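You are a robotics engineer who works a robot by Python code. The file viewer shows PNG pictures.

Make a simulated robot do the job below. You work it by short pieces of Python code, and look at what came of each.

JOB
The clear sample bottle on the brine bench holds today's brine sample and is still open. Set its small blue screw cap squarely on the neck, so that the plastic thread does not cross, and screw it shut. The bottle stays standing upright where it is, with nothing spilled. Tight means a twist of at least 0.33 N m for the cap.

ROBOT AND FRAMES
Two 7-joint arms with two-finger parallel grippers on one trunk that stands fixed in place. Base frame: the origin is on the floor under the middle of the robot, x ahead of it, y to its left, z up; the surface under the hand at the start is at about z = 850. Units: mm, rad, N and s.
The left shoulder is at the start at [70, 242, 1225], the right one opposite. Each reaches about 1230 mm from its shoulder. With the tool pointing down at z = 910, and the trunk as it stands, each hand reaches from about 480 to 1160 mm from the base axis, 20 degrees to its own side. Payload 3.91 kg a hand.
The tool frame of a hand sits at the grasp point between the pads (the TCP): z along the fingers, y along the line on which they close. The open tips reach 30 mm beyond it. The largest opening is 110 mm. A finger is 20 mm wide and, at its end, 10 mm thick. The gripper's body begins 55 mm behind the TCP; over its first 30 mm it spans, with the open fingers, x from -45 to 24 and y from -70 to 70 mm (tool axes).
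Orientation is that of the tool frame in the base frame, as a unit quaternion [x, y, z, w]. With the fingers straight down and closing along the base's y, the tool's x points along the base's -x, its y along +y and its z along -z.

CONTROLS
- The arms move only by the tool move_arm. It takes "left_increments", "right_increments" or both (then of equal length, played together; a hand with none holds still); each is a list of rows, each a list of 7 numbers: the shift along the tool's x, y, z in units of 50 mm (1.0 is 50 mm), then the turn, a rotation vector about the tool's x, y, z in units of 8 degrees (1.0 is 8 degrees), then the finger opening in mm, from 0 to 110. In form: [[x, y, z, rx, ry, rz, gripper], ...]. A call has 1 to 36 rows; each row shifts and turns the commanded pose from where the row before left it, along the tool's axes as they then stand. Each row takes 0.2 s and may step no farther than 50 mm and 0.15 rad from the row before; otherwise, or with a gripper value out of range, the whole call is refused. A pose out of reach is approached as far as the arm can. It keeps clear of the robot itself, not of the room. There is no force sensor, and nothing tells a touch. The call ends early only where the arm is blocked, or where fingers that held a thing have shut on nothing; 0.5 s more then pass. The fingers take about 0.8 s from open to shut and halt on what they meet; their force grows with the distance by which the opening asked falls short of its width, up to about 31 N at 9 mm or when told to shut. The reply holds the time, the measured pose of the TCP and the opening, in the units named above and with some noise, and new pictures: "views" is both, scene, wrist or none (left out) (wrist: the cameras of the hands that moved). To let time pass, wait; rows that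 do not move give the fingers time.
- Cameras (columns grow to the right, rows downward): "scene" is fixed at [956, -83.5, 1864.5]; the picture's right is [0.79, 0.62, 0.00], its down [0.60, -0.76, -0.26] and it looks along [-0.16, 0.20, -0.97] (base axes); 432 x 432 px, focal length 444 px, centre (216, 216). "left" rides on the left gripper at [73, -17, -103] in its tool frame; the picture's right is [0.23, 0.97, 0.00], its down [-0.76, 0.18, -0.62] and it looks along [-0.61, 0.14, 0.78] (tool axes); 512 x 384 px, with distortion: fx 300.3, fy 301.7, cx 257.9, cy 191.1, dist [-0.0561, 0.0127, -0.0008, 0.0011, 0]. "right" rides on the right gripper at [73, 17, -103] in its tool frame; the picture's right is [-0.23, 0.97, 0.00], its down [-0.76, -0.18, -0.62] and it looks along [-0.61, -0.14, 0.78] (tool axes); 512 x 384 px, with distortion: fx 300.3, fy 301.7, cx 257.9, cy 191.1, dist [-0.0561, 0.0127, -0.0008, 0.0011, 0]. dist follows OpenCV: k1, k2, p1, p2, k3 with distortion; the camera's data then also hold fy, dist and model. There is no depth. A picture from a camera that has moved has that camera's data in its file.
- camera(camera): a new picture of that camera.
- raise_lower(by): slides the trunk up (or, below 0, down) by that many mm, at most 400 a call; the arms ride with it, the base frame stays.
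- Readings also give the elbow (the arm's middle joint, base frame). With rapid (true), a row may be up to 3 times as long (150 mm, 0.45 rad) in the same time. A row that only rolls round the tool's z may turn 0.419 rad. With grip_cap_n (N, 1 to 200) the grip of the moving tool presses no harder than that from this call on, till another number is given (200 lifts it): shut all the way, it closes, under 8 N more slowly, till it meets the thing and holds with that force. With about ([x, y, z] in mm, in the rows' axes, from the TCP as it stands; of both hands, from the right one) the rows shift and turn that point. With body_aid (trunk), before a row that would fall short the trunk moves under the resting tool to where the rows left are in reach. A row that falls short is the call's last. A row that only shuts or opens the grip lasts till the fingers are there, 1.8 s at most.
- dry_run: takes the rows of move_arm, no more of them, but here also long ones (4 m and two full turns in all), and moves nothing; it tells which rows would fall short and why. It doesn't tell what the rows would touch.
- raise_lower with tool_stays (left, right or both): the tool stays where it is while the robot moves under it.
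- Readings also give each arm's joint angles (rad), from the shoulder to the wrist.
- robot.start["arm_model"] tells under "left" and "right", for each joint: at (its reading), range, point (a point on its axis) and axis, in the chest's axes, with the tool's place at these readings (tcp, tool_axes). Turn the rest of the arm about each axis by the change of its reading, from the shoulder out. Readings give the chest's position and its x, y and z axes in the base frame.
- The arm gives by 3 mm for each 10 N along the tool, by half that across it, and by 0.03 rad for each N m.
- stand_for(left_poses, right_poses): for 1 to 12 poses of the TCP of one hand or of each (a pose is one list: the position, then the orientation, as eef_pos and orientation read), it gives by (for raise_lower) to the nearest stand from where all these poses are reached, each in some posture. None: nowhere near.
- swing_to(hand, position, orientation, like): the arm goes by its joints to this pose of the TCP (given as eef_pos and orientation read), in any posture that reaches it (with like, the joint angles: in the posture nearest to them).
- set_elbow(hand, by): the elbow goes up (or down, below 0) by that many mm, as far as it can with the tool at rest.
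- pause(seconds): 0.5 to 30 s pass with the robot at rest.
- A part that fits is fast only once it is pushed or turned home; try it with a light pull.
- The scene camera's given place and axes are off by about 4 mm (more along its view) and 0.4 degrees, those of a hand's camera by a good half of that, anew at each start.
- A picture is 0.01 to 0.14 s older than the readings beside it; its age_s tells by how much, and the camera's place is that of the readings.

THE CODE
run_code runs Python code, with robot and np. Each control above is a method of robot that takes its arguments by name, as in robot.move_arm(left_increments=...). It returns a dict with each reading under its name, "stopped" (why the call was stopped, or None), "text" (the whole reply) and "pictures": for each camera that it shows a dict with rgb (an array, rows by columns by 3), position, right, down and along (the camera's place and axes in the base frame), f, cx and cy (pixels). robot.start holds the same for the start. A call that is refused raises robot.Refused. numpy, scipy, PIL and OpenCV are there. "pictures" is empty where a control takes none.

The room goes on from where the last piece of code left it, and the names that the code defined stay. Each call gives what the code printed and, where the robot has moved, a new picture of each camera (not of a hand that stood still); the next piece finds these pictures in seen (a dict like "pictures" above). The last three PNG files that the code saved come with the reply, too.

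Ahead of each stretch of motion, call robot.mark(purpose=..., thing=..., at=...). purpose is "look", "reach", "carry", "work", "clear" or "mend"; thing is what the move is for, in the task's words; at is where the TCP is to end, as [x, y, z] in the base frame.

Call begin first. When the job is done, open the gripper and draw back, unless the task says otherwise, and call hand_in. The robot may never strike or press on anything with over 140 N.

Request:
begin()

```text
The code runs in /workdir/runs/start0.
time_s: 0.0
left_eef_pos: [623.0, 305.1, 1161.0]
left_orientation: [-0.001, 1.0, 0.0, -0.002]
left_gripper_width: 110.0
left_joint angles: [1.22, 1.014, -0.859, 2.154, -1.506, 2.011, -2.054]
left_elbow: [368.6, 686.6, 1141.6]
right_eef_pos: [695.1, -223.8, 1225.9]
right_orientation: [0.0, 1.0, -0.001, -0.001]
right_gripper_width: 109.8
right_joint angles: [1.532, 0.845, -1.129, 1.957, -1.44, 1.96, -2.011]
right_elbow: [452.1, -625.4, 1229.1]
trunk travel left (down, up): [-670.0, 270.0]
chest position: [10.4, 1.3, 1225.3]
chest axes: [[1.0, 0.0, -0.009], [0.0, 1.0, -0.0006], [0.009, 0.0006, 1.0]]
at 0 s; pictures: scene, right, left
```

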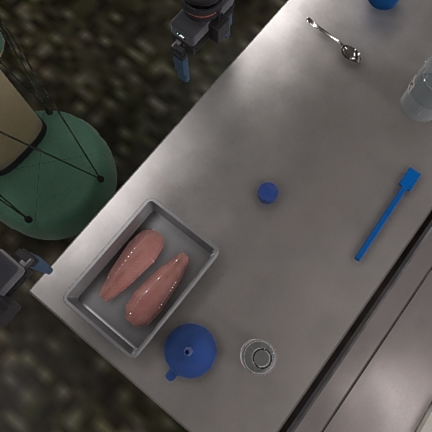

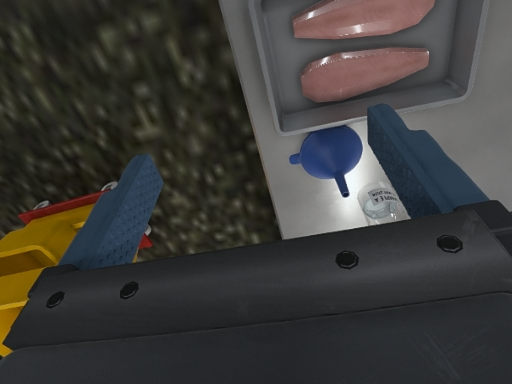

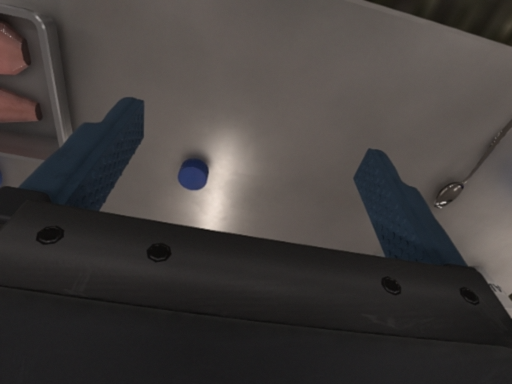

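```python
import cv2, json
from PIL import Image
from scipy.spatial.transform import Rotation as R
S=robot.start
print(S.keys())
for k,v in S.items():
    if k not in('pictures','text'): print(k,v)
for k,p in S['pictures'].items():
    print(k,{a:b for a,b in p.items() if a!='rgb'})
def crop(p,x0,y0,x1,y1,s,name):
    im=Image.fromarray(np.asarray(p['rgb'] if isinstance(p,dict) else p).astype(np.uint8)).crop((x0,y0,x1,y1)).resize(((x1-x0)*s,(y1-y0)*s),Image.BICUBIC)
    im.save(name)
P=S['pictures']
crop(P['scene'],0,0,432,432,3,'a.png')
crop(P['right'],280,110,430,240,7,'b.png')
crop(P['scene'],220,320,300,400,12,'c.png')
```

```text
dict_keys(['stopped', 'text', 'time_s', 'left_eef_pos', 'left_orientation', 'left_gripper_width', 'left_joint angles', 'left_elbow', 'right_eef_pos', 'right_orientation', 'right_gripper_width', 'right_joint angles', 'right_elbow', 'trunk travel left (down, up)', 'chest position', 'chest axes', 'pictures', 'arm_model'])
stopped None
time_s 0.0
left_eef_pos [623.0, 305.1, 1161.0]
left_orientation [-0.001, 1.0, 0.0, -0.002]
left_gripper_width 110.0
left_joint angles [1.22, 1.014, -0.859, 2.154, -1.506, 2.011, -2.054]
left_elbow [368.6, 686.6, 1141.6]
right_eef_pos [695.1, -223.8, 1225.9]
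right_orientation [0.0, 1.0, -0.001, -0.001]
right_gripper_width 109.8
right_joint angles [1.532, 0.845, -1.129, 1.957, -1.44, 1.96, -2.011]
right_elbow [452.1, -625.4, 1229.1]
trunk travel left (down, up) [-670.0, 270.0]
chest position [10.4, 1.3, 1225.3]
chest axes [[1.0, 0.0, -0.009], [0.0, 1.0, -0.0006], [0.009, 0.0006, 1.0]]
arm_model {'left': {'at': [1.22068, 1.01334, -0.85888, 2.15409, -1.50674, 2.0101, -2.0539], 'range': [[-1.15192, 2.96706], [-0.40143, 2.56563], [-2.56563, 2.56563], [0.03491, 2.51327], [-2.86234, 2.86234], [-2.00713, 2.00713], [-3.00197, 3.00197]], 'point': [[59.0, 155.2, 1.4], [59.0, 241.8, 1.4], [139.9, 379.5, -27.2], [359.2, 685.9, -79.2], [457.5, 575.9, -7.5], [597.8, 303.7, 138.9], [598.7, 303.7, 83.9]], 'axis': [[0.0, -1.0, -0.0006], [0.3346, -0.0005, 0.9424], [-0.4985, -0.8487, 0.1765], [0.2691, -0.3451, -0.8992], [-0.4132, 0.8019, -0.4315], [0.8854, 0.4646, 0.0154], [-0.0169, -0.0011, 0.9999]], 'slides': [False, False, False, False, False, False, False], 'tcp': [601.0, 303.9, -51.1], 'tool_axes': [[-0.9999, -0.0001, -0.0169], [-0.0001, 1.0, 0.0011], [0.0169, 0.0011, -0.9999]]}, 'right': {'at': [1.5331, 0.84526, -1.12888, 1.95669, -1.43972, 1.95948, -2.01044], 'range': [[-1.15192, 2.96706], [-0.40143, 2.56563], [-2.56563, 2.56563], [0.03491, 2.51327], [-2.86234, 2.86234], [-2.00713, 2.00713], [-3.00197, 3.00197]], 'point': [[59.0, -156.6, 1.2], [59.0, -243.2, 1.1], [166.6, -364.6, -2.0], [443.3, -625.5, 5.8], [537.6, -509.2, 72.4], [669.3, -225.0, 203.4], [670.3, -225.0, 148.4]], 'axis': [[0.0, -1.0, -0.0006], [-0.0286, 0.0006, -0.9996], [0.6633, -0.7481, -0.0194], [-0.2939, -0.2843, 0.9126], [0.3879, 0.8371, 0.3857], [-0.9045, 0.4262, -0.0152], [0.0169, 0.0002, -0.9999]], 'slides': [False, False, False, False, False, False, False], 'tcp':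 [672.5, -225.0, 13.4], 'tool_axes': [[-0.9999, 0.0007, -0.0169], [0.0007, 1.0, 0.0002], [0.0169, 0.0002, -0.9999]]}}
scene {'position': array([ 956. ,  -83.5, 1864.5]), 'right': array([0.7874, 0.6165, 0.    ]), 'down': array([ 0.596 , -0.7613, -0.2554]), 'along': array([-0.1575,  0.2011, -0.9668]), 'f': 444.3, 'cx': 216.0, 'cy': 216.0, 'age_s': 0.041}
right {'position': array([ 621.9, -206. , 1327.8]), 'right': array([ 0.2268,  0.974 , -0.0015]), 'down': array([ 0.763 , -0.1767,  0.6217]), 'along': array([ 0.6053, -0.1422, -0.7832]), 'f': 300.3, 'cx': 257.9, 'cy': 191.1, 'fy': 301.7, 'dist': array([-0.0561,  0.0127, -0.0008,  0.0011,  0.    ]), 'model': 'radial', 'age_s': 0.036}
left {'position': array([ 548.9,  287.8, 1263.8]), 'right': array([-2.266e-01,  9.740e-01,  8.000e-04]), 'down': array([0.7629, 0.177 , 0.6219]), 'along': array([ 0.6055,  0.1416, -0.7831]), 'f': 300.3, 'cx': 257.9, 'cy': 191.1, 'fy': 301.7, 'dist': array([-0.0561,  0.0127, -0.0008,  0.0011,  0.    ]), 'model': 'radial', 'age_s': 0.025}
at 0 s; pictures: a.png, b.png, c.png
```

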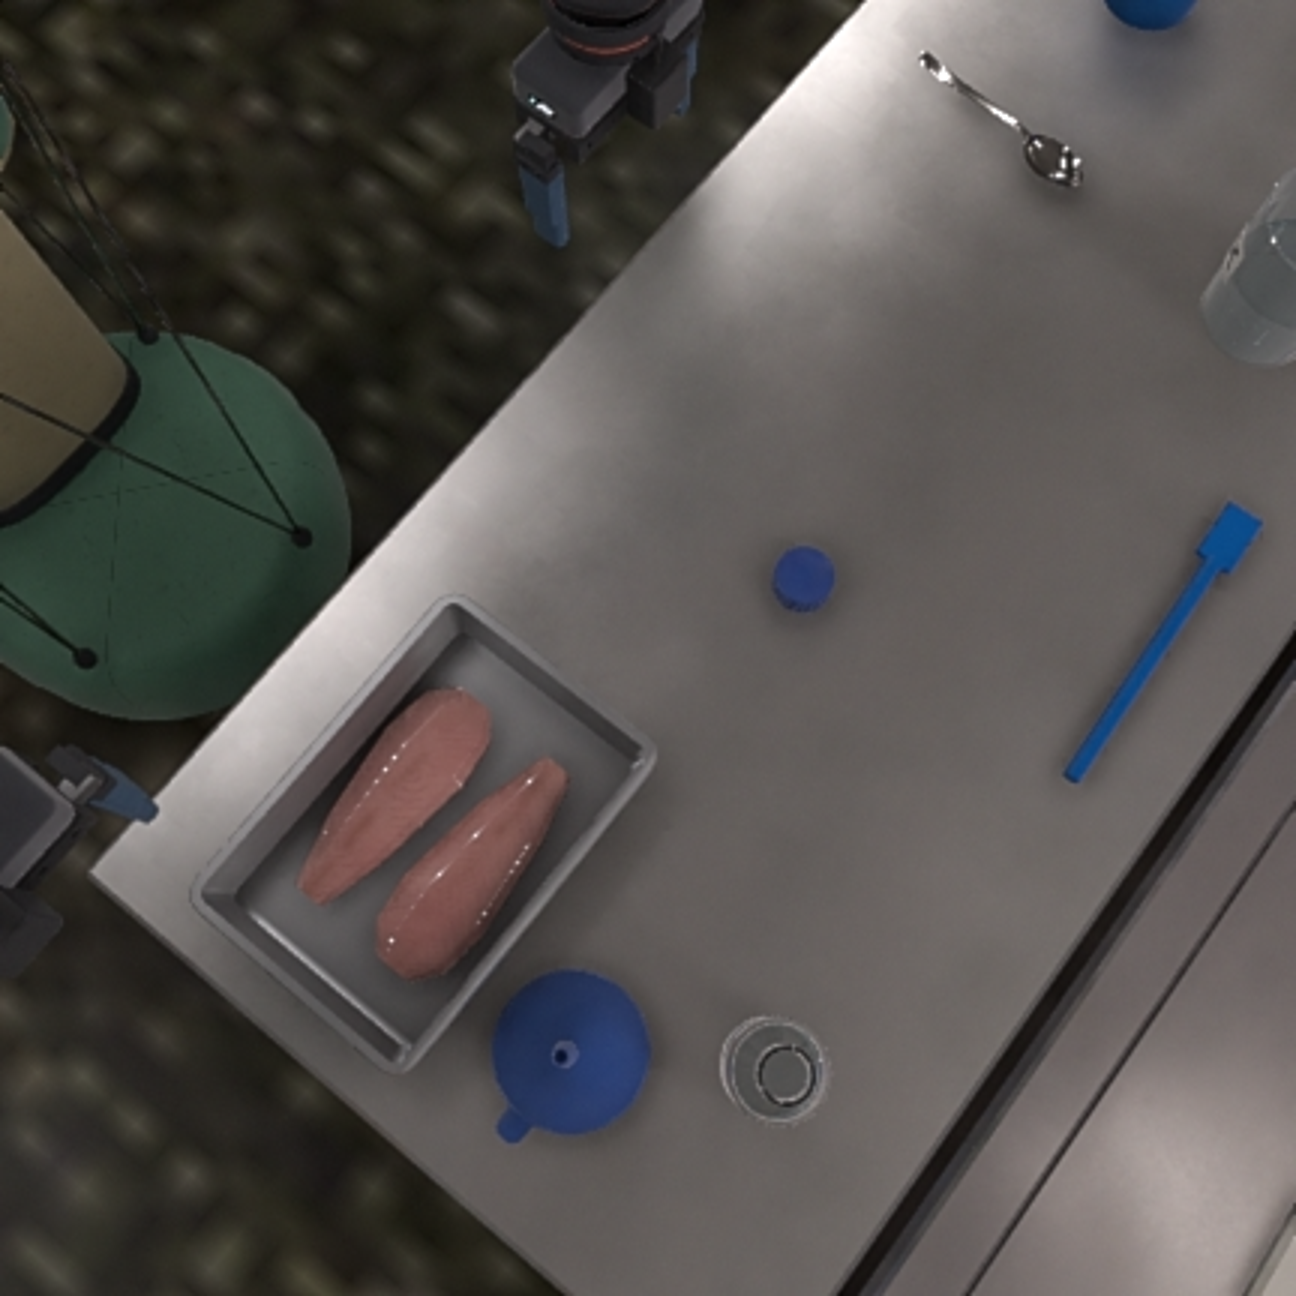

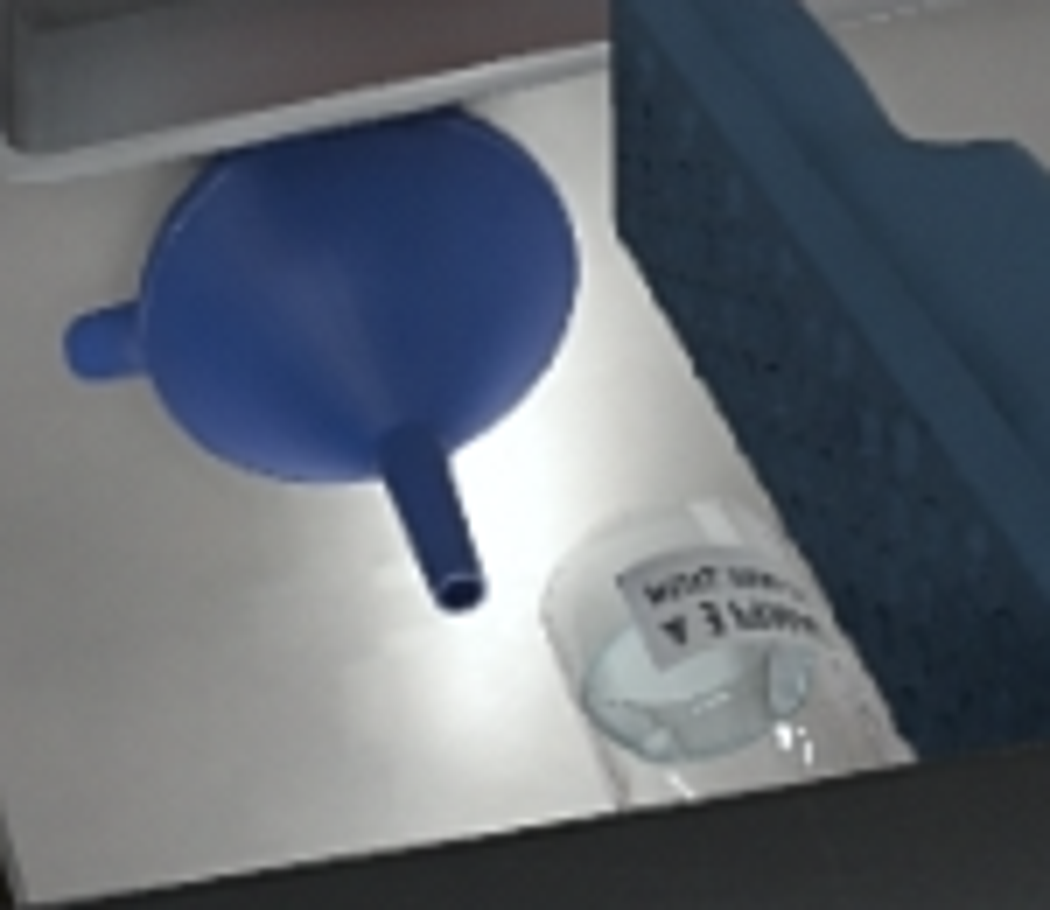

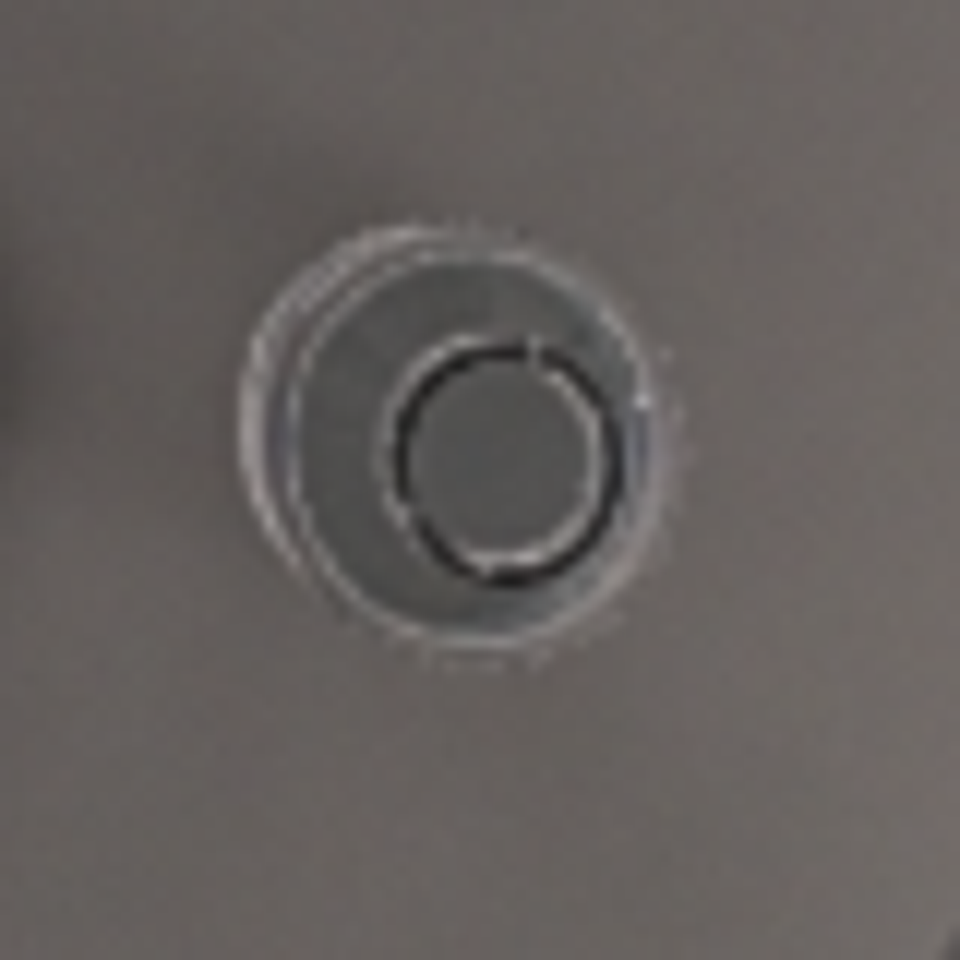

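```python
def K(p):
    return np.array([[p['f'],0,p['cx']],[0,p.get('fy',p['f']),p['cy']],[0,0,1.]]), np.array(p.get('dist',np.zeros(5)),float)
def Rc(p): return np.array([p['right'],p['down'],p['along']],float).T
def ray(p,u,v):
    k,d=K(p)
    n=cv2.undistortPoints(np.array([[[u,v]]],float),k,d)[0,0]
    r=Rc(p)@np.array([n[0],n[1],1.]); return np.array(p['position'],float), r/np.linalg.norm(r)
def onz(p,u,v,z):
    o,r=ray(p,u,v); return o+r*(z-o[2])/r[2]
def proj(p,X):
    X=np.atleast_2d(X).astype(float); k,d=K(p)
    Xc=(X-np.array(p['position']))@Rc(p)
    return cv2.projectPoints(Xc,np.zeros(3),np.zeros(3),k,d)[0][:,0]
def tri(*obs):
    A=np.zeros((3,3));b=np.zeros(3);rs=[]
    for p,u,v in obs:
        o,r=ray(p,u,v);M=np.eye(3)-np.outer(r,r);A+=M;b+=M@o;rs.append((o,M))
    X=np.linalg.solve(A,b);return X,[round(float(np.linalg.norm(M@(X-o))),1) for o,M in rs]
def avg(cam,n=8):
    ps=[robot.camera(camera=cam)['pictures'][cam] for _ in range(n)]
    p=dict(ps[0]); p['rgb']=np.mean([q['rgb'].astype(float) for q in ps],0)
    for k in('position','right','down','along'): p[k]=np.mean([q[k] for q in ps],0)
    return p
np.set_printoptions(precision=3,suppress=True)
r=robot.camera(camera='scene'); print(r.keys(), r['text'])
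s0=avg('scene');l0=avg('left');r0=avg('right')
print(robot.camera(camera='scene')['text'])
crop(s0,248,173,288,213,20,'a.png')
crop(l0,168,150,218,200,16,'b.png')
crop(s0,230,328,290,388,16,'c.png')
print('cap',tri((s0,268,191.5),(l0,193,177)))
print('funnel tip',tri((s0,565/3,1053/3),(r0,280+458/7,110+590/7)))
for z in (850,900,950,1000): print(z,onz(s0,220+508/12,320+465/12,z),onz(s0,220+425/12,320+415/12,z))
print('table corner',onz(s0,30,291.5,850), 'funnel',onz(s0,190.5,350.5,850))
```

```text
dict_keys(['stopped', 'text', 'taken', 'pictures']) taken
taken
cap (array([853.21 , 248.604, 863.568]), [1.0, 1.0])
funnel tip (array([ 934.121, -141.755,  971.095]), [0.5, 0.5])
850 [1068.3   -63.39  850.  ] [1051.255  -65.726  850.   ]
900 [1062.765  -64.381  900.   ] [1046.56   -66.602  900.   ]
950 [1057.23   -65.372  950.   ] [1041.865  -67.478  950.   ]
1000 [1051.696  -66.363 1000.   ] [1037.171  -68.354 1000.   ]
table corner [ 568.502 -270.65   850.   ] funnel [ 934.363 -146.41   850.   ]
at 0 s; pictures: a.png, b.png, c.png
```

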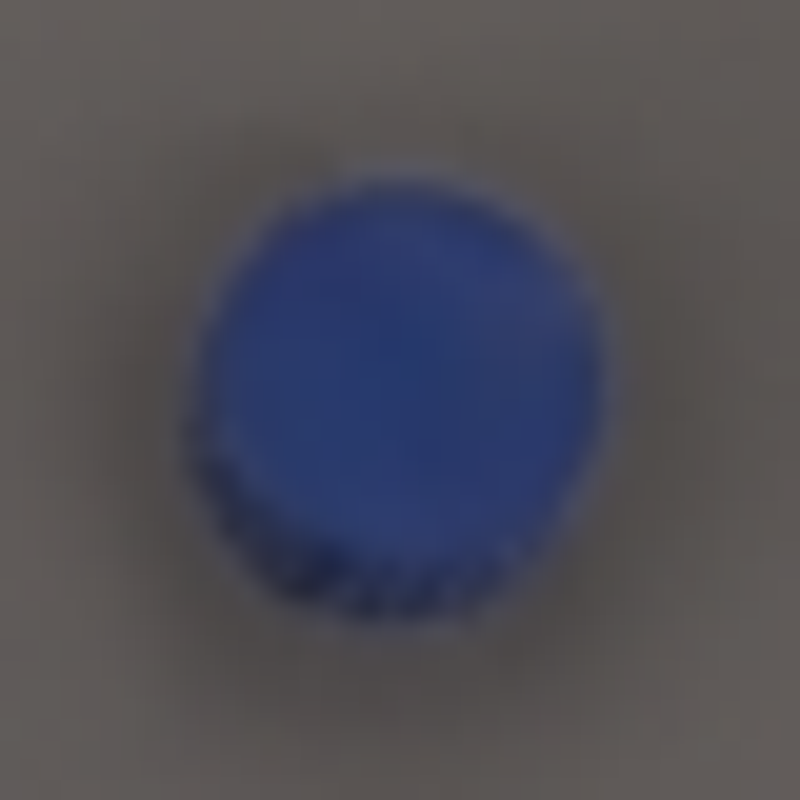

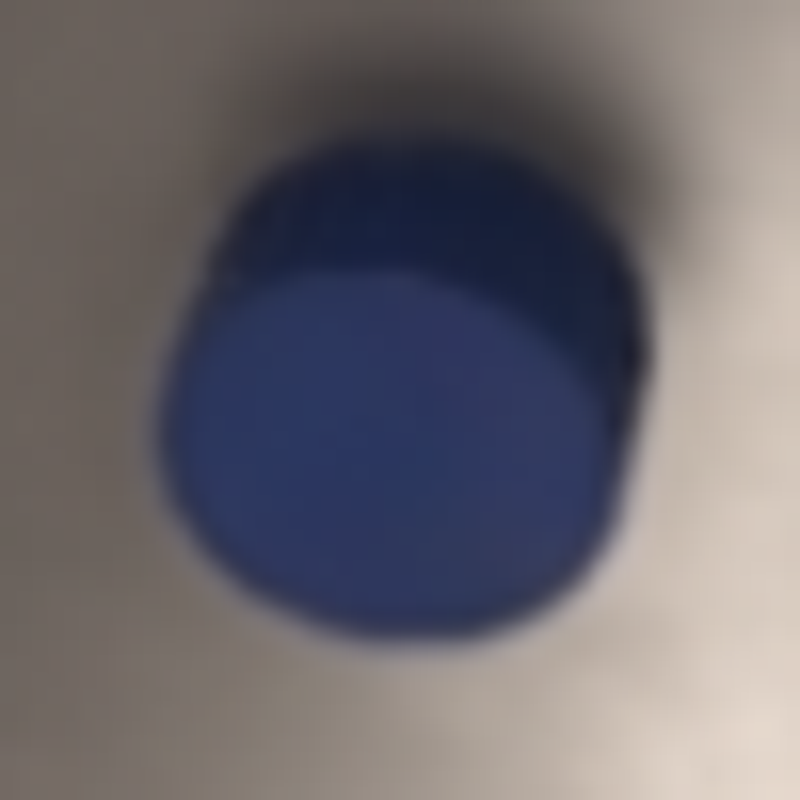

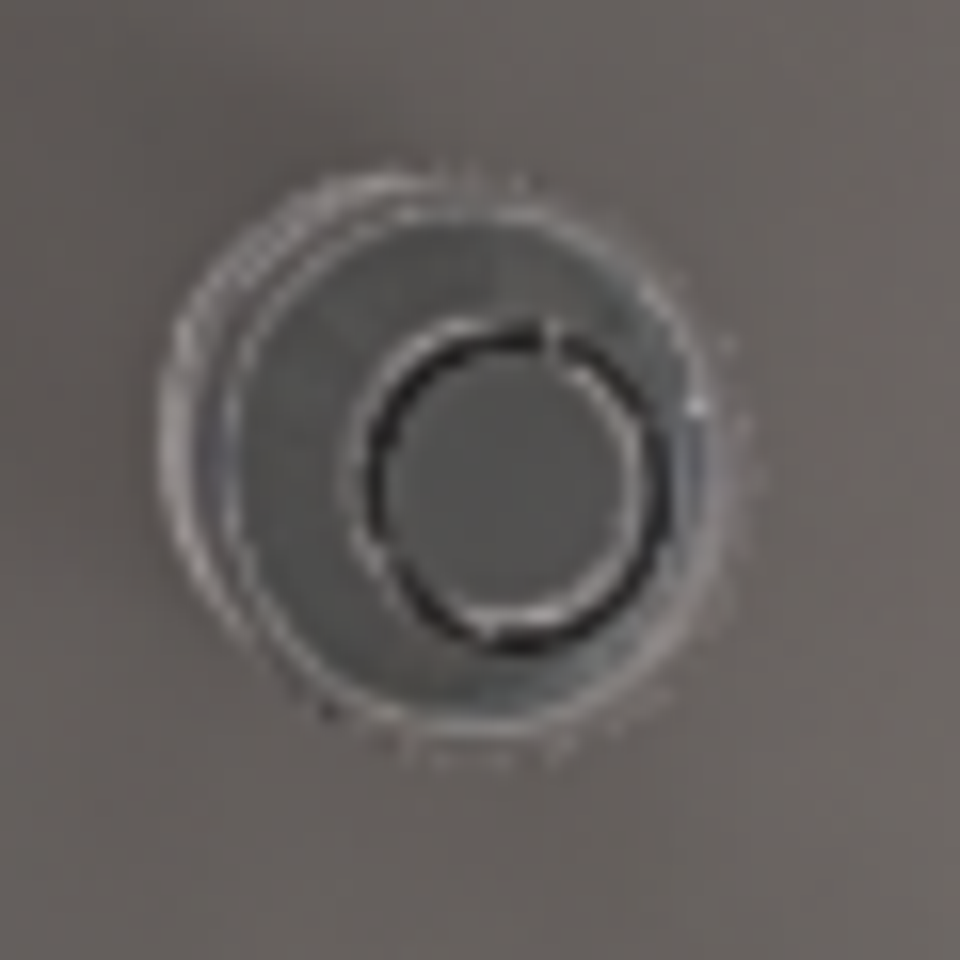

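```python
from scipy.optimize import least_squares
def circ(c,r,n=120):
    a=np.linspace(0,2*np.pi,n); return np.c_[c[0]+r*np.cos(a),c[1]+r*np.sin(a),np.full(n,c[2])]
def overlay(p,curves,box,s,name,gain=1.0):
    x0,y0,x1,y1=box
    im=np.array(Image.fromarray(np.clip(p['rgb']*gain,0,255).astype(np.uint8)).crop(box).resize(((x1-x0)*s,(y1-y0)*s),Image.BICUBIC))
    cols=[(255,0,0),(0,255,0),(255,255,0),(0,255,255),(255,0,255)]
    for i,c in enumerate(curves):
        uv=(proj(p,c)-[x0,y0])*s
        for q in uv: cv2.circle(im,(int(round(q[0])),int(round(q[1]))),1,cols[i%5],-1)
    Image.fromarray(im).save(name)
ct,_=tri((s0,268.5,191.6),(l0,192.25,178.4));print(ct,_)
overlay(l0,[circ(ct,23.5),circ(ct-[0,0,22],23.5)],(168,150,218,200),16,'a.png')
overlay(r0,[circ([1051,-66,z],35) for z in(850,900,950)],(330,160,430,240),10,'b.png')
def Rdown(yaw): return R.from_euler('z',yaw)*R.from_quat([0,1,0,0])
def Rside(az,tilt):
    z=np.array([np.cos(az)*np.cos(tilt),np.sin(az)*np.cos(tilt),-np.sin(tilt)])
    x=np.array([np.cos(az)*np.sin(tilt),np.sin(az)*np.sin(tilt),np.cos(tilt)])
    return R.from_matrix(np.c_[x,np.cross(z,x),z])
AM=S['arm_model']; C0=np.array(S['chest position']); CA=np.array(S['chest axes']).T
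lean=R.from_euler('y',0.0105)
def fk(h,q,pts=False):
    m=AM[h]; Rr=R.identity(); t=np.zeros(3); P_=[]
    for i in range(7):
        p=np.array(m['point'][i]); a=np.array(m['axis'][i]); a/=np.linalg.norm(a)
        P_.append(Rr.apply(p)+t)
        Ri=R.from_rotvec(a*(q[i]-m['at'][i]))
        t=t+Rr.apply(p-Ri.apply(p)); Rr=Rr*Ri
    f=lambda X: lean.apply(C0+CA@X)
    pos=f(Rr.apply(m['tcp'])+t); ro=lean*R.from_matrix(CA)*Rr*R.from_matrix(np.array(m['tool_axes']).T)
    return (pos,ro,[f(x) for x in P_]) if pts else (pos,ro)
def ik(h,pos,ro,q0,w=3):
    rg=np.array(AM[h]['range']); q0=np.clip(q0,rg[:,0]+1e-3,rg[:,1]-1e-3)
    def res(q):
        p,r=fk(h,q); return np.r_[p-pos,(r*ro.inv()).as_rotvec()*300,w*(q-q0)]
    s=least_squares(res,q0,bounds=(rg[:,0],rg[:,1])); return s.x,np.linalg.norm(s.fun[:6])
print(fk('left',S['left_joint angles'])[0],fk('right',S['right_joint angles'])[0])
def one_row(p0,r0_,p1,r1,g):
    return list(r0_.inv().apply(np.array(p1)-p0)/50)+list((r0_.inv()*r1).as_rotvec()/np.radians(8))+[g]
pL=np.array(S['left_eef_pos']);RL=R.from_quat(S['left_orientation'])
pR=np.array(S['right_eef_pos']);RR=R.from_quat(S['right_orientation'])
q=np.array(S['left_joint angles'])
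for p in([853,249,882],[1051,-66,1050],[1051,-66,1000]):
    q,e=ik('left',p,Rdown(0),q);print(p,q,e,fk('left',q,True)[2][3])
print(robot.dry_run(left_increments=[one_row(pL,RL,[853,249,882],Rdown(0),80),one_row(np.array([853,249,882]),Rdown(0),[1051,-66,1050],Rdown(0),80),[0,0,1,0,0,0,80],[-.2,0,0,0,0,0,80],[-.2,0,0,0,0,0,80],[-.2,0,0,0,0,0,80],[-.2,0,0,0,0,0,80]]))
for az in(60,75,90):
    print(az,robot.dry_run(right_increments=[one_row(pR,RR,[1051,-66,910],Rside(np.radians(az),np.radians(15)),110)])['text'])
    q,e=ik('right',[1051,-66,910],Rside(np.radians(az),np.radians(15)),np.array(S['right_joint angles']));print(q,e,fk('right',q,True)[2][3:])
```

```text
[854.47  248.087 866.151] [0.8, 0.8]
[ 622.93   305.622 1161.727] [ 695.81  -223.575 1224.798]
[853, 249, 882] [ 1.092  0.711 -1.134  1.579 -1.936  1.669 -2.373] 0.028480490863981203 [ 470.835  570.371 1036.092]
[1051, -66, 1050] [ 1.483 -0.049 -1.174  0.59  -1.963  1.706 -2.55 ] 0.13683352717698696 [ 619.618  182.654 1186.58 ]
[1051, -66, 1000] [ 1.436 -0.049 -1.188  0.584 -1.977  1.658 -2.554] 0.001575136783558305 [ 617.098  182.009 1161.084]
{'stopped': None, 'text': 'left hand would fall short: row 5, 6, 7 (row 5: the arm is stretched; short by 4.0 mm and 0.0 rad; no clear posture reaches the last pose from here; with body_aid the robot looks for a place from which the rows are in reach)', 'left hand would fall short': 'row 5, 6, 7 (row 5: the arm is stretched; short by 4.0 mm and 0.0 rad; no clear posture reaches the last pose from here; with body_aid the robot looks for a place from which the rows are in reach)', 'pictures': {}}
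60 every row is in reach
[ 0.958  0.423 -0.898  1.137 -1.22   0.637 -1.074] 0.06595675704777504 [array([ 505.982, -437.143,  949.154]), array([ 661.255, -386.221,  936.783]), array([ 959.229, -224.993,  959.149]), array([ 985.826, -179.008,  944.864])]
75 every row is in reach
[ 1.005  0.354 -0.849  0.951 -1.064  0.966 -1.335] 0.037777190693123124 [array([ 529.17 , -403.169,  964.183]), array([ 688.515, -369.461,  946.051]), array([1003.473, -243.314,  959.178]), array([1017.253, -192.014,  944.879])]
90 every row is in reach
[ 1.095  0.256 -0.839  0.685 -1.005  1.309 -1.533] 0.07005195772315444 [array([ 562.724, -352.3  ,  999.724]), array([ 723.155, -337.519,  969.735]), array([1050.931, -249.562,  959.201]), array([1050.958, -196.446,  944.894])]
at 0 s; pictures: scene, a.png, b.png
```

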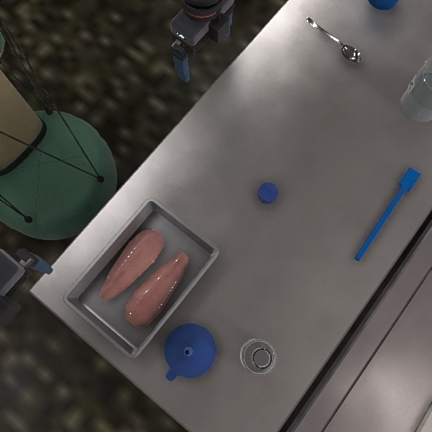

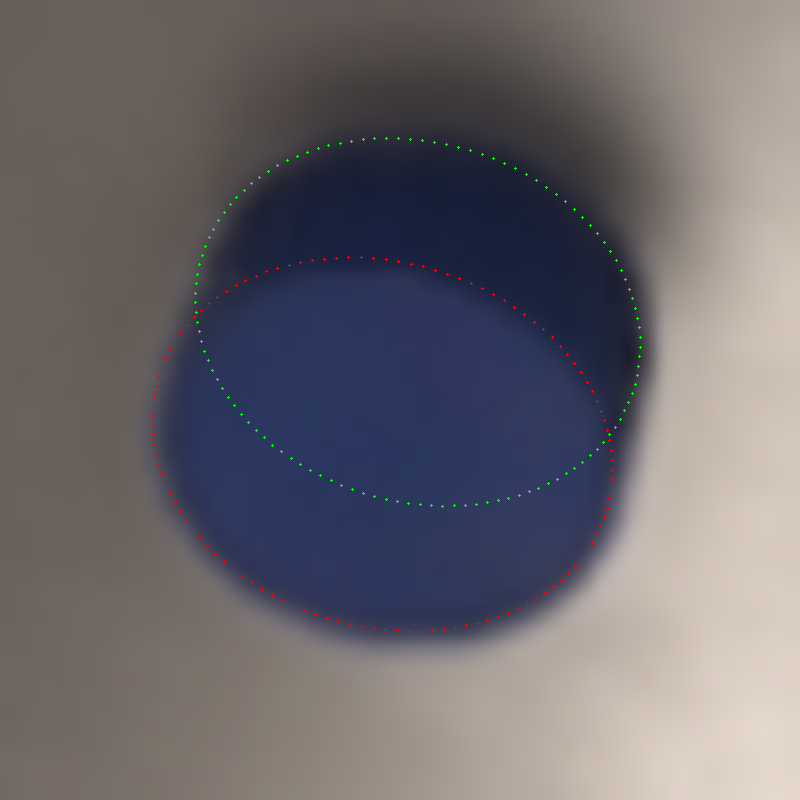

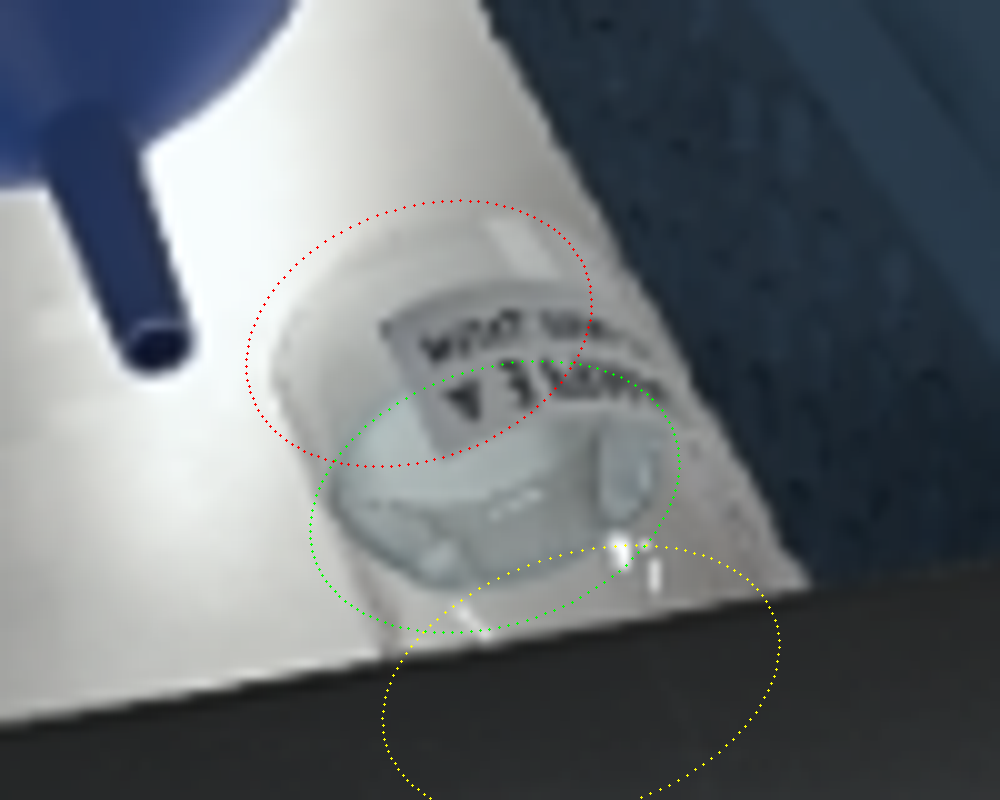

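```python
q=np.array(S['right_joint angles'])
for p in([853,249,970],[853,249,882],[1051,-66,1050],[1051,-66,1000]):
    q,e=ik('right',p,Rdown(0),q);print(p,q,round(e,2),fk('right',q,True)[2][3])
print(robot.dry_run(right_increments=[one_row(pR,RR,[853,249,882],Rdown(0),80),one_row(np.array([853,249,882]),Rdown(0),[1051,-66,1050],Rdown(0),80),[0,0,1,0,0,0,80]]+[[0,0,0,0,0,30/8,80]]*12)['text'])
for az in(-45,-60,-75):
    print(az,robot.dry_run(left_increments=[one_row(pL,RL,[1051,-66,910],Rside(np.radians(az),np.radians(12)),110)])['text'])
    q,e=ik('left',[1051,-66,910],Rside(np.radians(az),np.radians(12)),np.array(S['left_joint angles']));print(q,e,fk('left',q,True)[2][3:])
for i in range(4):
    p=robot.camera(camera='right')['pictures']['right'];print(p['position'],np.round(p['right'],4).tolist())
```

```text
[853, 249, 970] [ 1.406 -0.027 -1.423  1.139 -1.794  1.634 -1.995] 0.05 [ 614.631 -190.521 1136.676]
[853, 249, 882] [ 1.327 -0.036 -1.473  1.096 -1.845  1.548 -2.018] 0.0 [ 604.995 -185.206 1093.203]
[1051, -66, 1050] [ 1.52   0.203 -1.372  0.813 -1.743  1.664 -2.545] 0.03 [ 618.807 -315.183 1199.714]
[1051, -66, 1000] [ 1.474  0.202 -1.385  0.81  -1.76   1.616 -2.548] 0.0 [ 617.055 -314.853 1174.488]
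right hand would fall short: row 15 (row 15: joint 5, 7 at its end (1 is at the shoulder); short by 2.0 mm and 0.419 rad; another posture of the arm reaches the last pose; with body_aid the robot looks for a place from which the rows are in reach)
-45 every row is in reach
[ 0.707 -0.031 -0.32   1.205 -2.198  0.688 -0.731] 0.12158958053461075 [array([455.96 , 214.456, 833.584]), array([612.972, 168.941, 847.054]), array([919.648,  65.571, 949.437]), array([957.683,  27.491, 938.07 ])]
-60 every row is in reach
[ 0.862  0.153 -0.639  1.082 -1.583  0.688 -1.002] 0.07635208479300552 [array([506.533, 303.626, 893.27 ]), array([660.557, 247.294, 890.325]), array([958.121,  95.052, 949.448]), array([985.026,  48.44 , 938.08 ])]
-75 every row is in reach
[ 0.953  0.133 -0.662  0.896 -1.308  0.948 -1.293] 0.05172918891716585 [array([535.498, 291.985, 931.873]), array([692.554, 247.148, 916.75 ]), array([1002.887,  113.582,  949.476]), array([1016.837,   61.603,  938.101])]
[ 621.9 -206.  1327.8] [0.2268, 0.974, -0.0015]
[ 621.9 -206.  1327.8] [0.2268, 0.974, -0.0015]
[ 621.9 -206.  1327.8] [0.2268, 0.974, -0.0015]
[ 621.9 -206.  1327.8] [0.2268, 0.974, -0.0015]
at 0 s; pictures: scene
```

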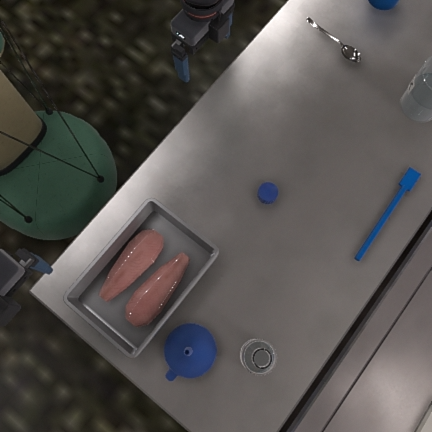

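```python
from scipy.spatial.transform import Slerp
from scipy.interpolate import BPoly
ST={k:v for k,v in S.items() if k not in('pictures','arm_model')}
def pose(h): return np.array(ST[h+'_eef_pos'],float),R.from_quat(ST[h+'_orientation'])
def rows_from(p0,r0_,poses):
    rows=[]
    for p,r,g in poses:
        rows.append([float(x) for x in one_row(p0,r0_,p,r,g)]);p0,r0_=np.array(p,float),r
    return rows
def ease(n,a=0.3):
    t=(np.arange(n)+.5)/n; v=np.minimum(1,np.minimum(t,1-t)/a); return np.cumsum(v)/v.sum()
def path(p0,r0_,g0,ctrl,r1,g1,n):
    B=BPoly(np.array([p0]+list(ctrl),float)[:,None,:],[0,1]); t=np.linspace(0,1,400);X=B(t)
    L=np.r_[0,np.cumsum(np.linalg.norm(np.diff(X,axis=0),axis=1)+1e-9)];L/=L[-1]
    sl=Slerp([0,1],R.concatenate([r0_,r1]))
    return [(B(np.interp(s,L,t)),sl(min(s,1.0)),g0+(g1-g0)*min(s,1.0)) for s in ease(n)]
def show(res):
    for k,v in res.items():
        if k not in('pictures','text'): ST[k]=v
    print(res['text']); print('stopped:',res['stopped'])
def go(**kw):
    res=robot.move_arm(**kw); show(res); return res
p0,r0_=pose('right')
tgt=[854,248,935]
rows=rows_from(p0,r0_,path(p0,r0_,110,[[800,60,1130],[854,248,1030],tgt],Rdown(0),76,19))
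print(np.linalg.norm(np.array(rows)[:,:3],axis=1).max())
d=robot.dry_run(right_increments=rows)['text'];print(d)
assert d=='every row is in reach'
robot.mark(purpose='reach',thing='small blue screw cap',at=[854,248,882])
go(right_increments=rows)
r1=avg('right');l1=avg('left');s1=avg('scene')
```

```text
0.8980440635255865
every row is in reach
time_s: 5.0
left_eef_pos: [621.9, 306.3, 1160.3]
left_orientation: [-0.001, 1.0, 0.0, -0.002]
left_gripper_width: 110.0
left_joint angles: [1.223, 1.007, -0.86, 2.159, -1.506, 2.014, -2.044]
left_elbow: [372.3, 686.0, 1144.2]
right_eef_pos: [852.4, 247.4, 935.8]
right_orientation: [0.0, 1.0, 0.0, -0.001]
right_gripper_width: 76.9
right_joint angles: [1.456, -0.012, -1.571, 1.141, -1.682, 1.517, -1.984]
right_elbow: [607.5, -200.8, 1162.6]
right joints allow a turn about the tool's z of: [5.061, -0.873]
trunk travel left (down, up): [-670.0, 270.0]
chest position: [12.2, 5.4, 1225.6]
chest axes: [[0.9999, 0.0, -0.0103], [0.0, 1.0, -0.0042], [0.0103, 0.0042, 0.9999]]
stopped: None
at 5 s; pictures: scene, right
```

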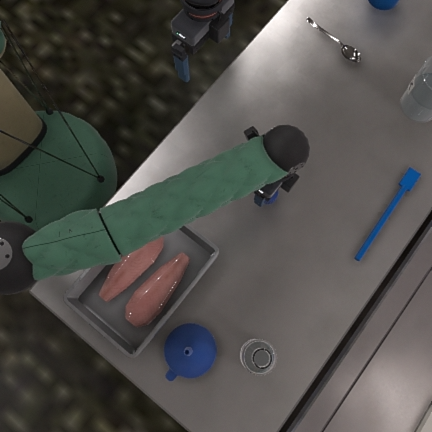

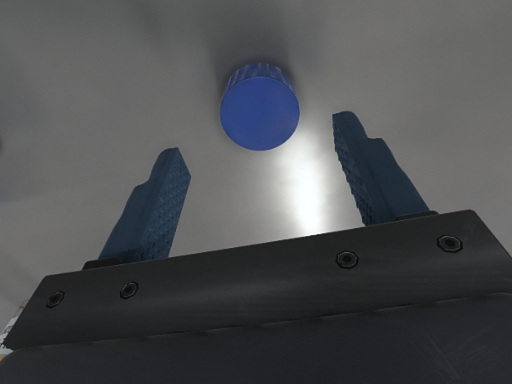

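```python
crop(r1,210,52,310,162,9,'a.png')
crop(l1,120,110,280,260,6,'b.png')
from scipy.ndimage import map_coordinates, gaussian_filter
def edge_pts(p,curve,w=3,chan=None,sign=0,sig=0.6):
    uv=proj(p,curve); t=np.gradient(uv,axis=0); t/=np.linalg.norm(t,axis=1)[:,None]; n=np.c_[t[:,1],-t[:,0]]
    img=gaussian_filter(p['rgb'].astype(float),(sig,sig,0)); s=np.arange(-w,w+.01,.1);out=[];st=[]
    for a,b in zip(uv,n):
        q=a+s[:,None]*b-0.5
        pr=np.array([map_coordinates(img[...,c],[q[:,1],q[:,0]],order=3,prefilter=False) for c in range(3)])
        g=np.linalg.norm(np.gradient(pr,axis=1),axis=0); i=g.argmax(); out.append(a+s[i]*b); st.append(g[i]*10 if 0<i<len(s)-1 else 0)
    return np.array(out),np.array(st)
def fitcirc(p,uv,z):
    X=np.array([onz(p,u,v,z) for u,v in uv])[:,:2]
    s=least_squares(lambda a:np.linalg.norm(X-a[:2],axis=1)-a[2],np.r_[X.mean(0),20],loss='soft_l1',f_scale=.2);return s.x,np.std(s.fun)
c=onz(r1,260,114,868)
uv,st=edge_pts(r1,circ(c,23.2,60),4)
a,_=fitcirc(r1,uv[st>2],868)
uvR,st=edge_pts(r1,circ([a[0],a[1],868],a[2],60),2);uvR=uvR[st>2]
uvL,st=edge_pts(l0,circ(onz(l0,192.25,178.4,868),23.2,60),1.5);uvL=uvL[st>2]
for z in(862,866,870,874,878):
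    print(z,fitcirc(r1,uvR,z),fitcirc(l0,uvL,z),onz(s0,268.5,191.6,z))
# finger tips
p,r=pose('right');g=ST['right_gripper_width']/2
tips=[p+r.apply(np.array([[x,sg*g,z] for x in np.linspace(-10,10,21) for z in(30,)]+[[x,sg*g,z] for x in(-10,10) for z in np.linspace(0,30,31)])) for sg in(1,-1)]
overlay(r1,tips,(130,90,410,250),4,'c.png',1.5)
```

```text
862 (array([858.619, 247.069,  25.044]), np.float64(0.2604715168873056)) (array([859.29 , 248.529,  23.96 ]), np.float64(0.5381581819703503)) [853.738 248.736 862.   ]
866 (array([856.844, 247.467,  24.479]), np.float64(0.2546027685552083)) (array([856.2  , 248.92 ,  23.721]), np.float64(0.5327892867172018)) [854.146 247.411 866.   ]
870 (array([855.07 , 247.865,  23.914]), np.float64(0.24873320770040847)) (array([853.11 , 249.311,  23.483]), np.float64(0.5274204520418099)) [854.554 246.085 870.   ]
874 (array([853.295, 248.263,  23.348]), np.float64(0.2428627897925566)) (array([850.02 , 249.702,  23.245]), np.float64(0.5220516784576027)) [854.963 244.759 874.   ]
878 (array([851.521, 248.661,  22.783]), np.float64(0.23699146627765968)) (array([846.93 , 250.093,  23.006]), np.float64(0.5166829753355063)) [855.371 243.434 878.   ]
at 5 s; pictures: a.png, b.png, c.png
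```

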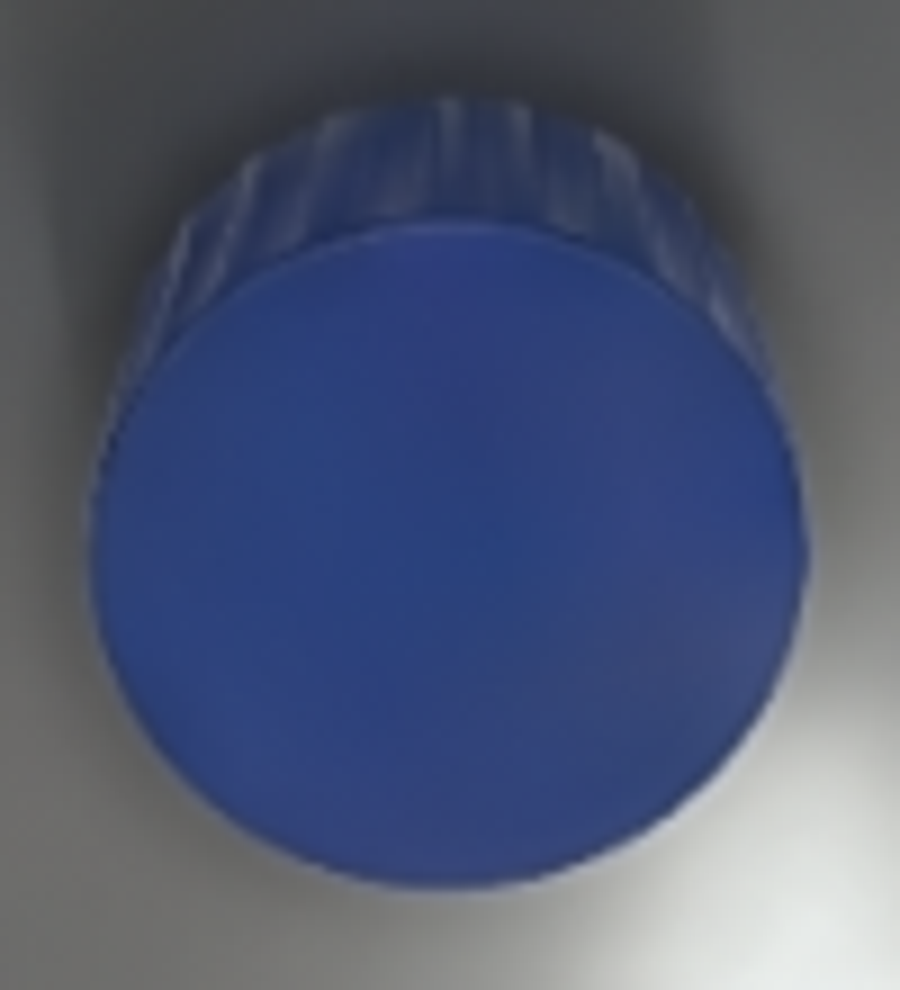

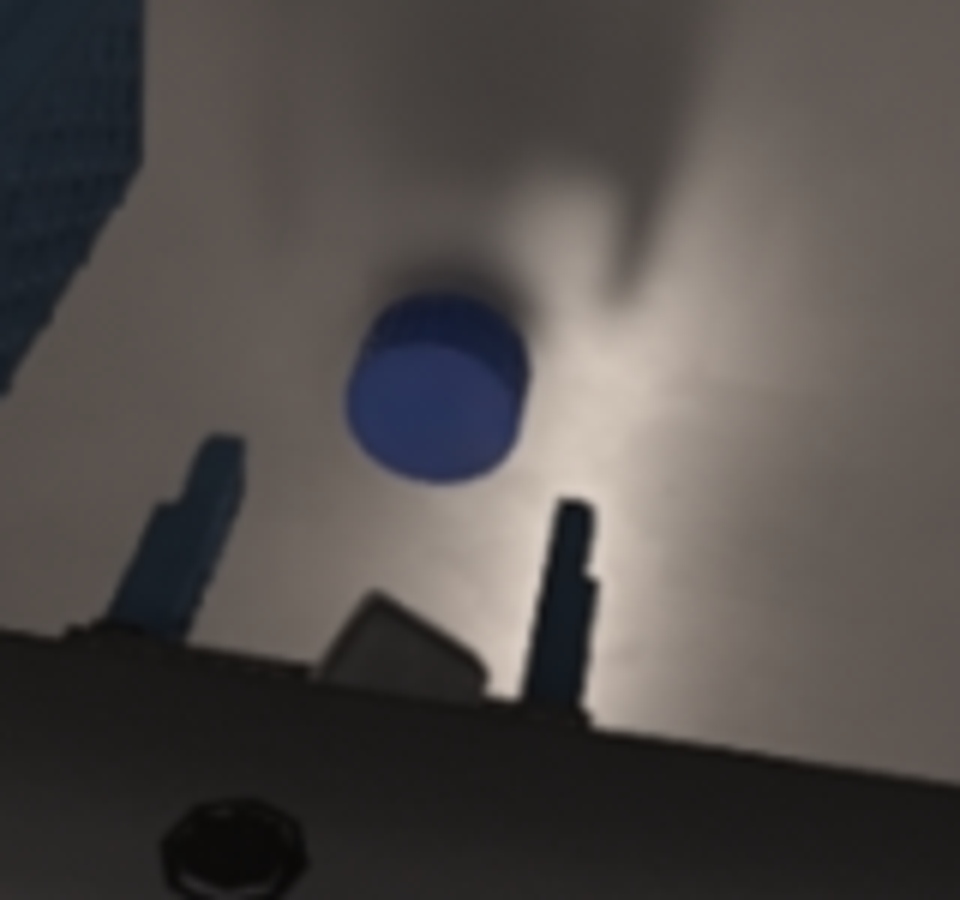

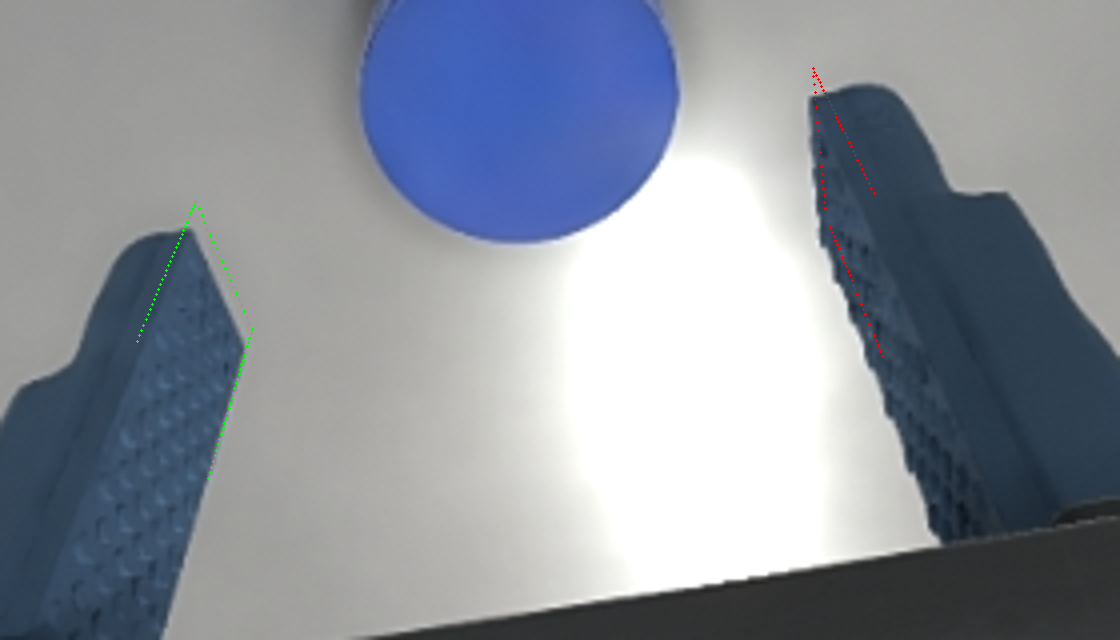

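```python
def tile(items,s,name,gain=1.5):
    ims=[np.array(Image.fromarray(np.clip(p['rgb']*gain,0,255).astype(np.uint8)).crop(b).resize(((b[2]-b[0])*s,(b[3]-b[1])*s),Image.BICUBIC)) for p,b in items]
    Image.fromarray(np.hstack(ims)).save(name)
tile([(r0,(110,145,170,225)),(r0,(355,95,415,175))],10,'a.png',1.8)
tile([(l0,(100,90,160,170)),(l0,(345,140,405,220))],10,'b.png',2.2)
tile([(r1,(140,140,200,220)),(r1,(320,100,380,180))],10,'c.png',1.8)
```

```text
at 5 s; pictures: a.png, b.png, c.png
```

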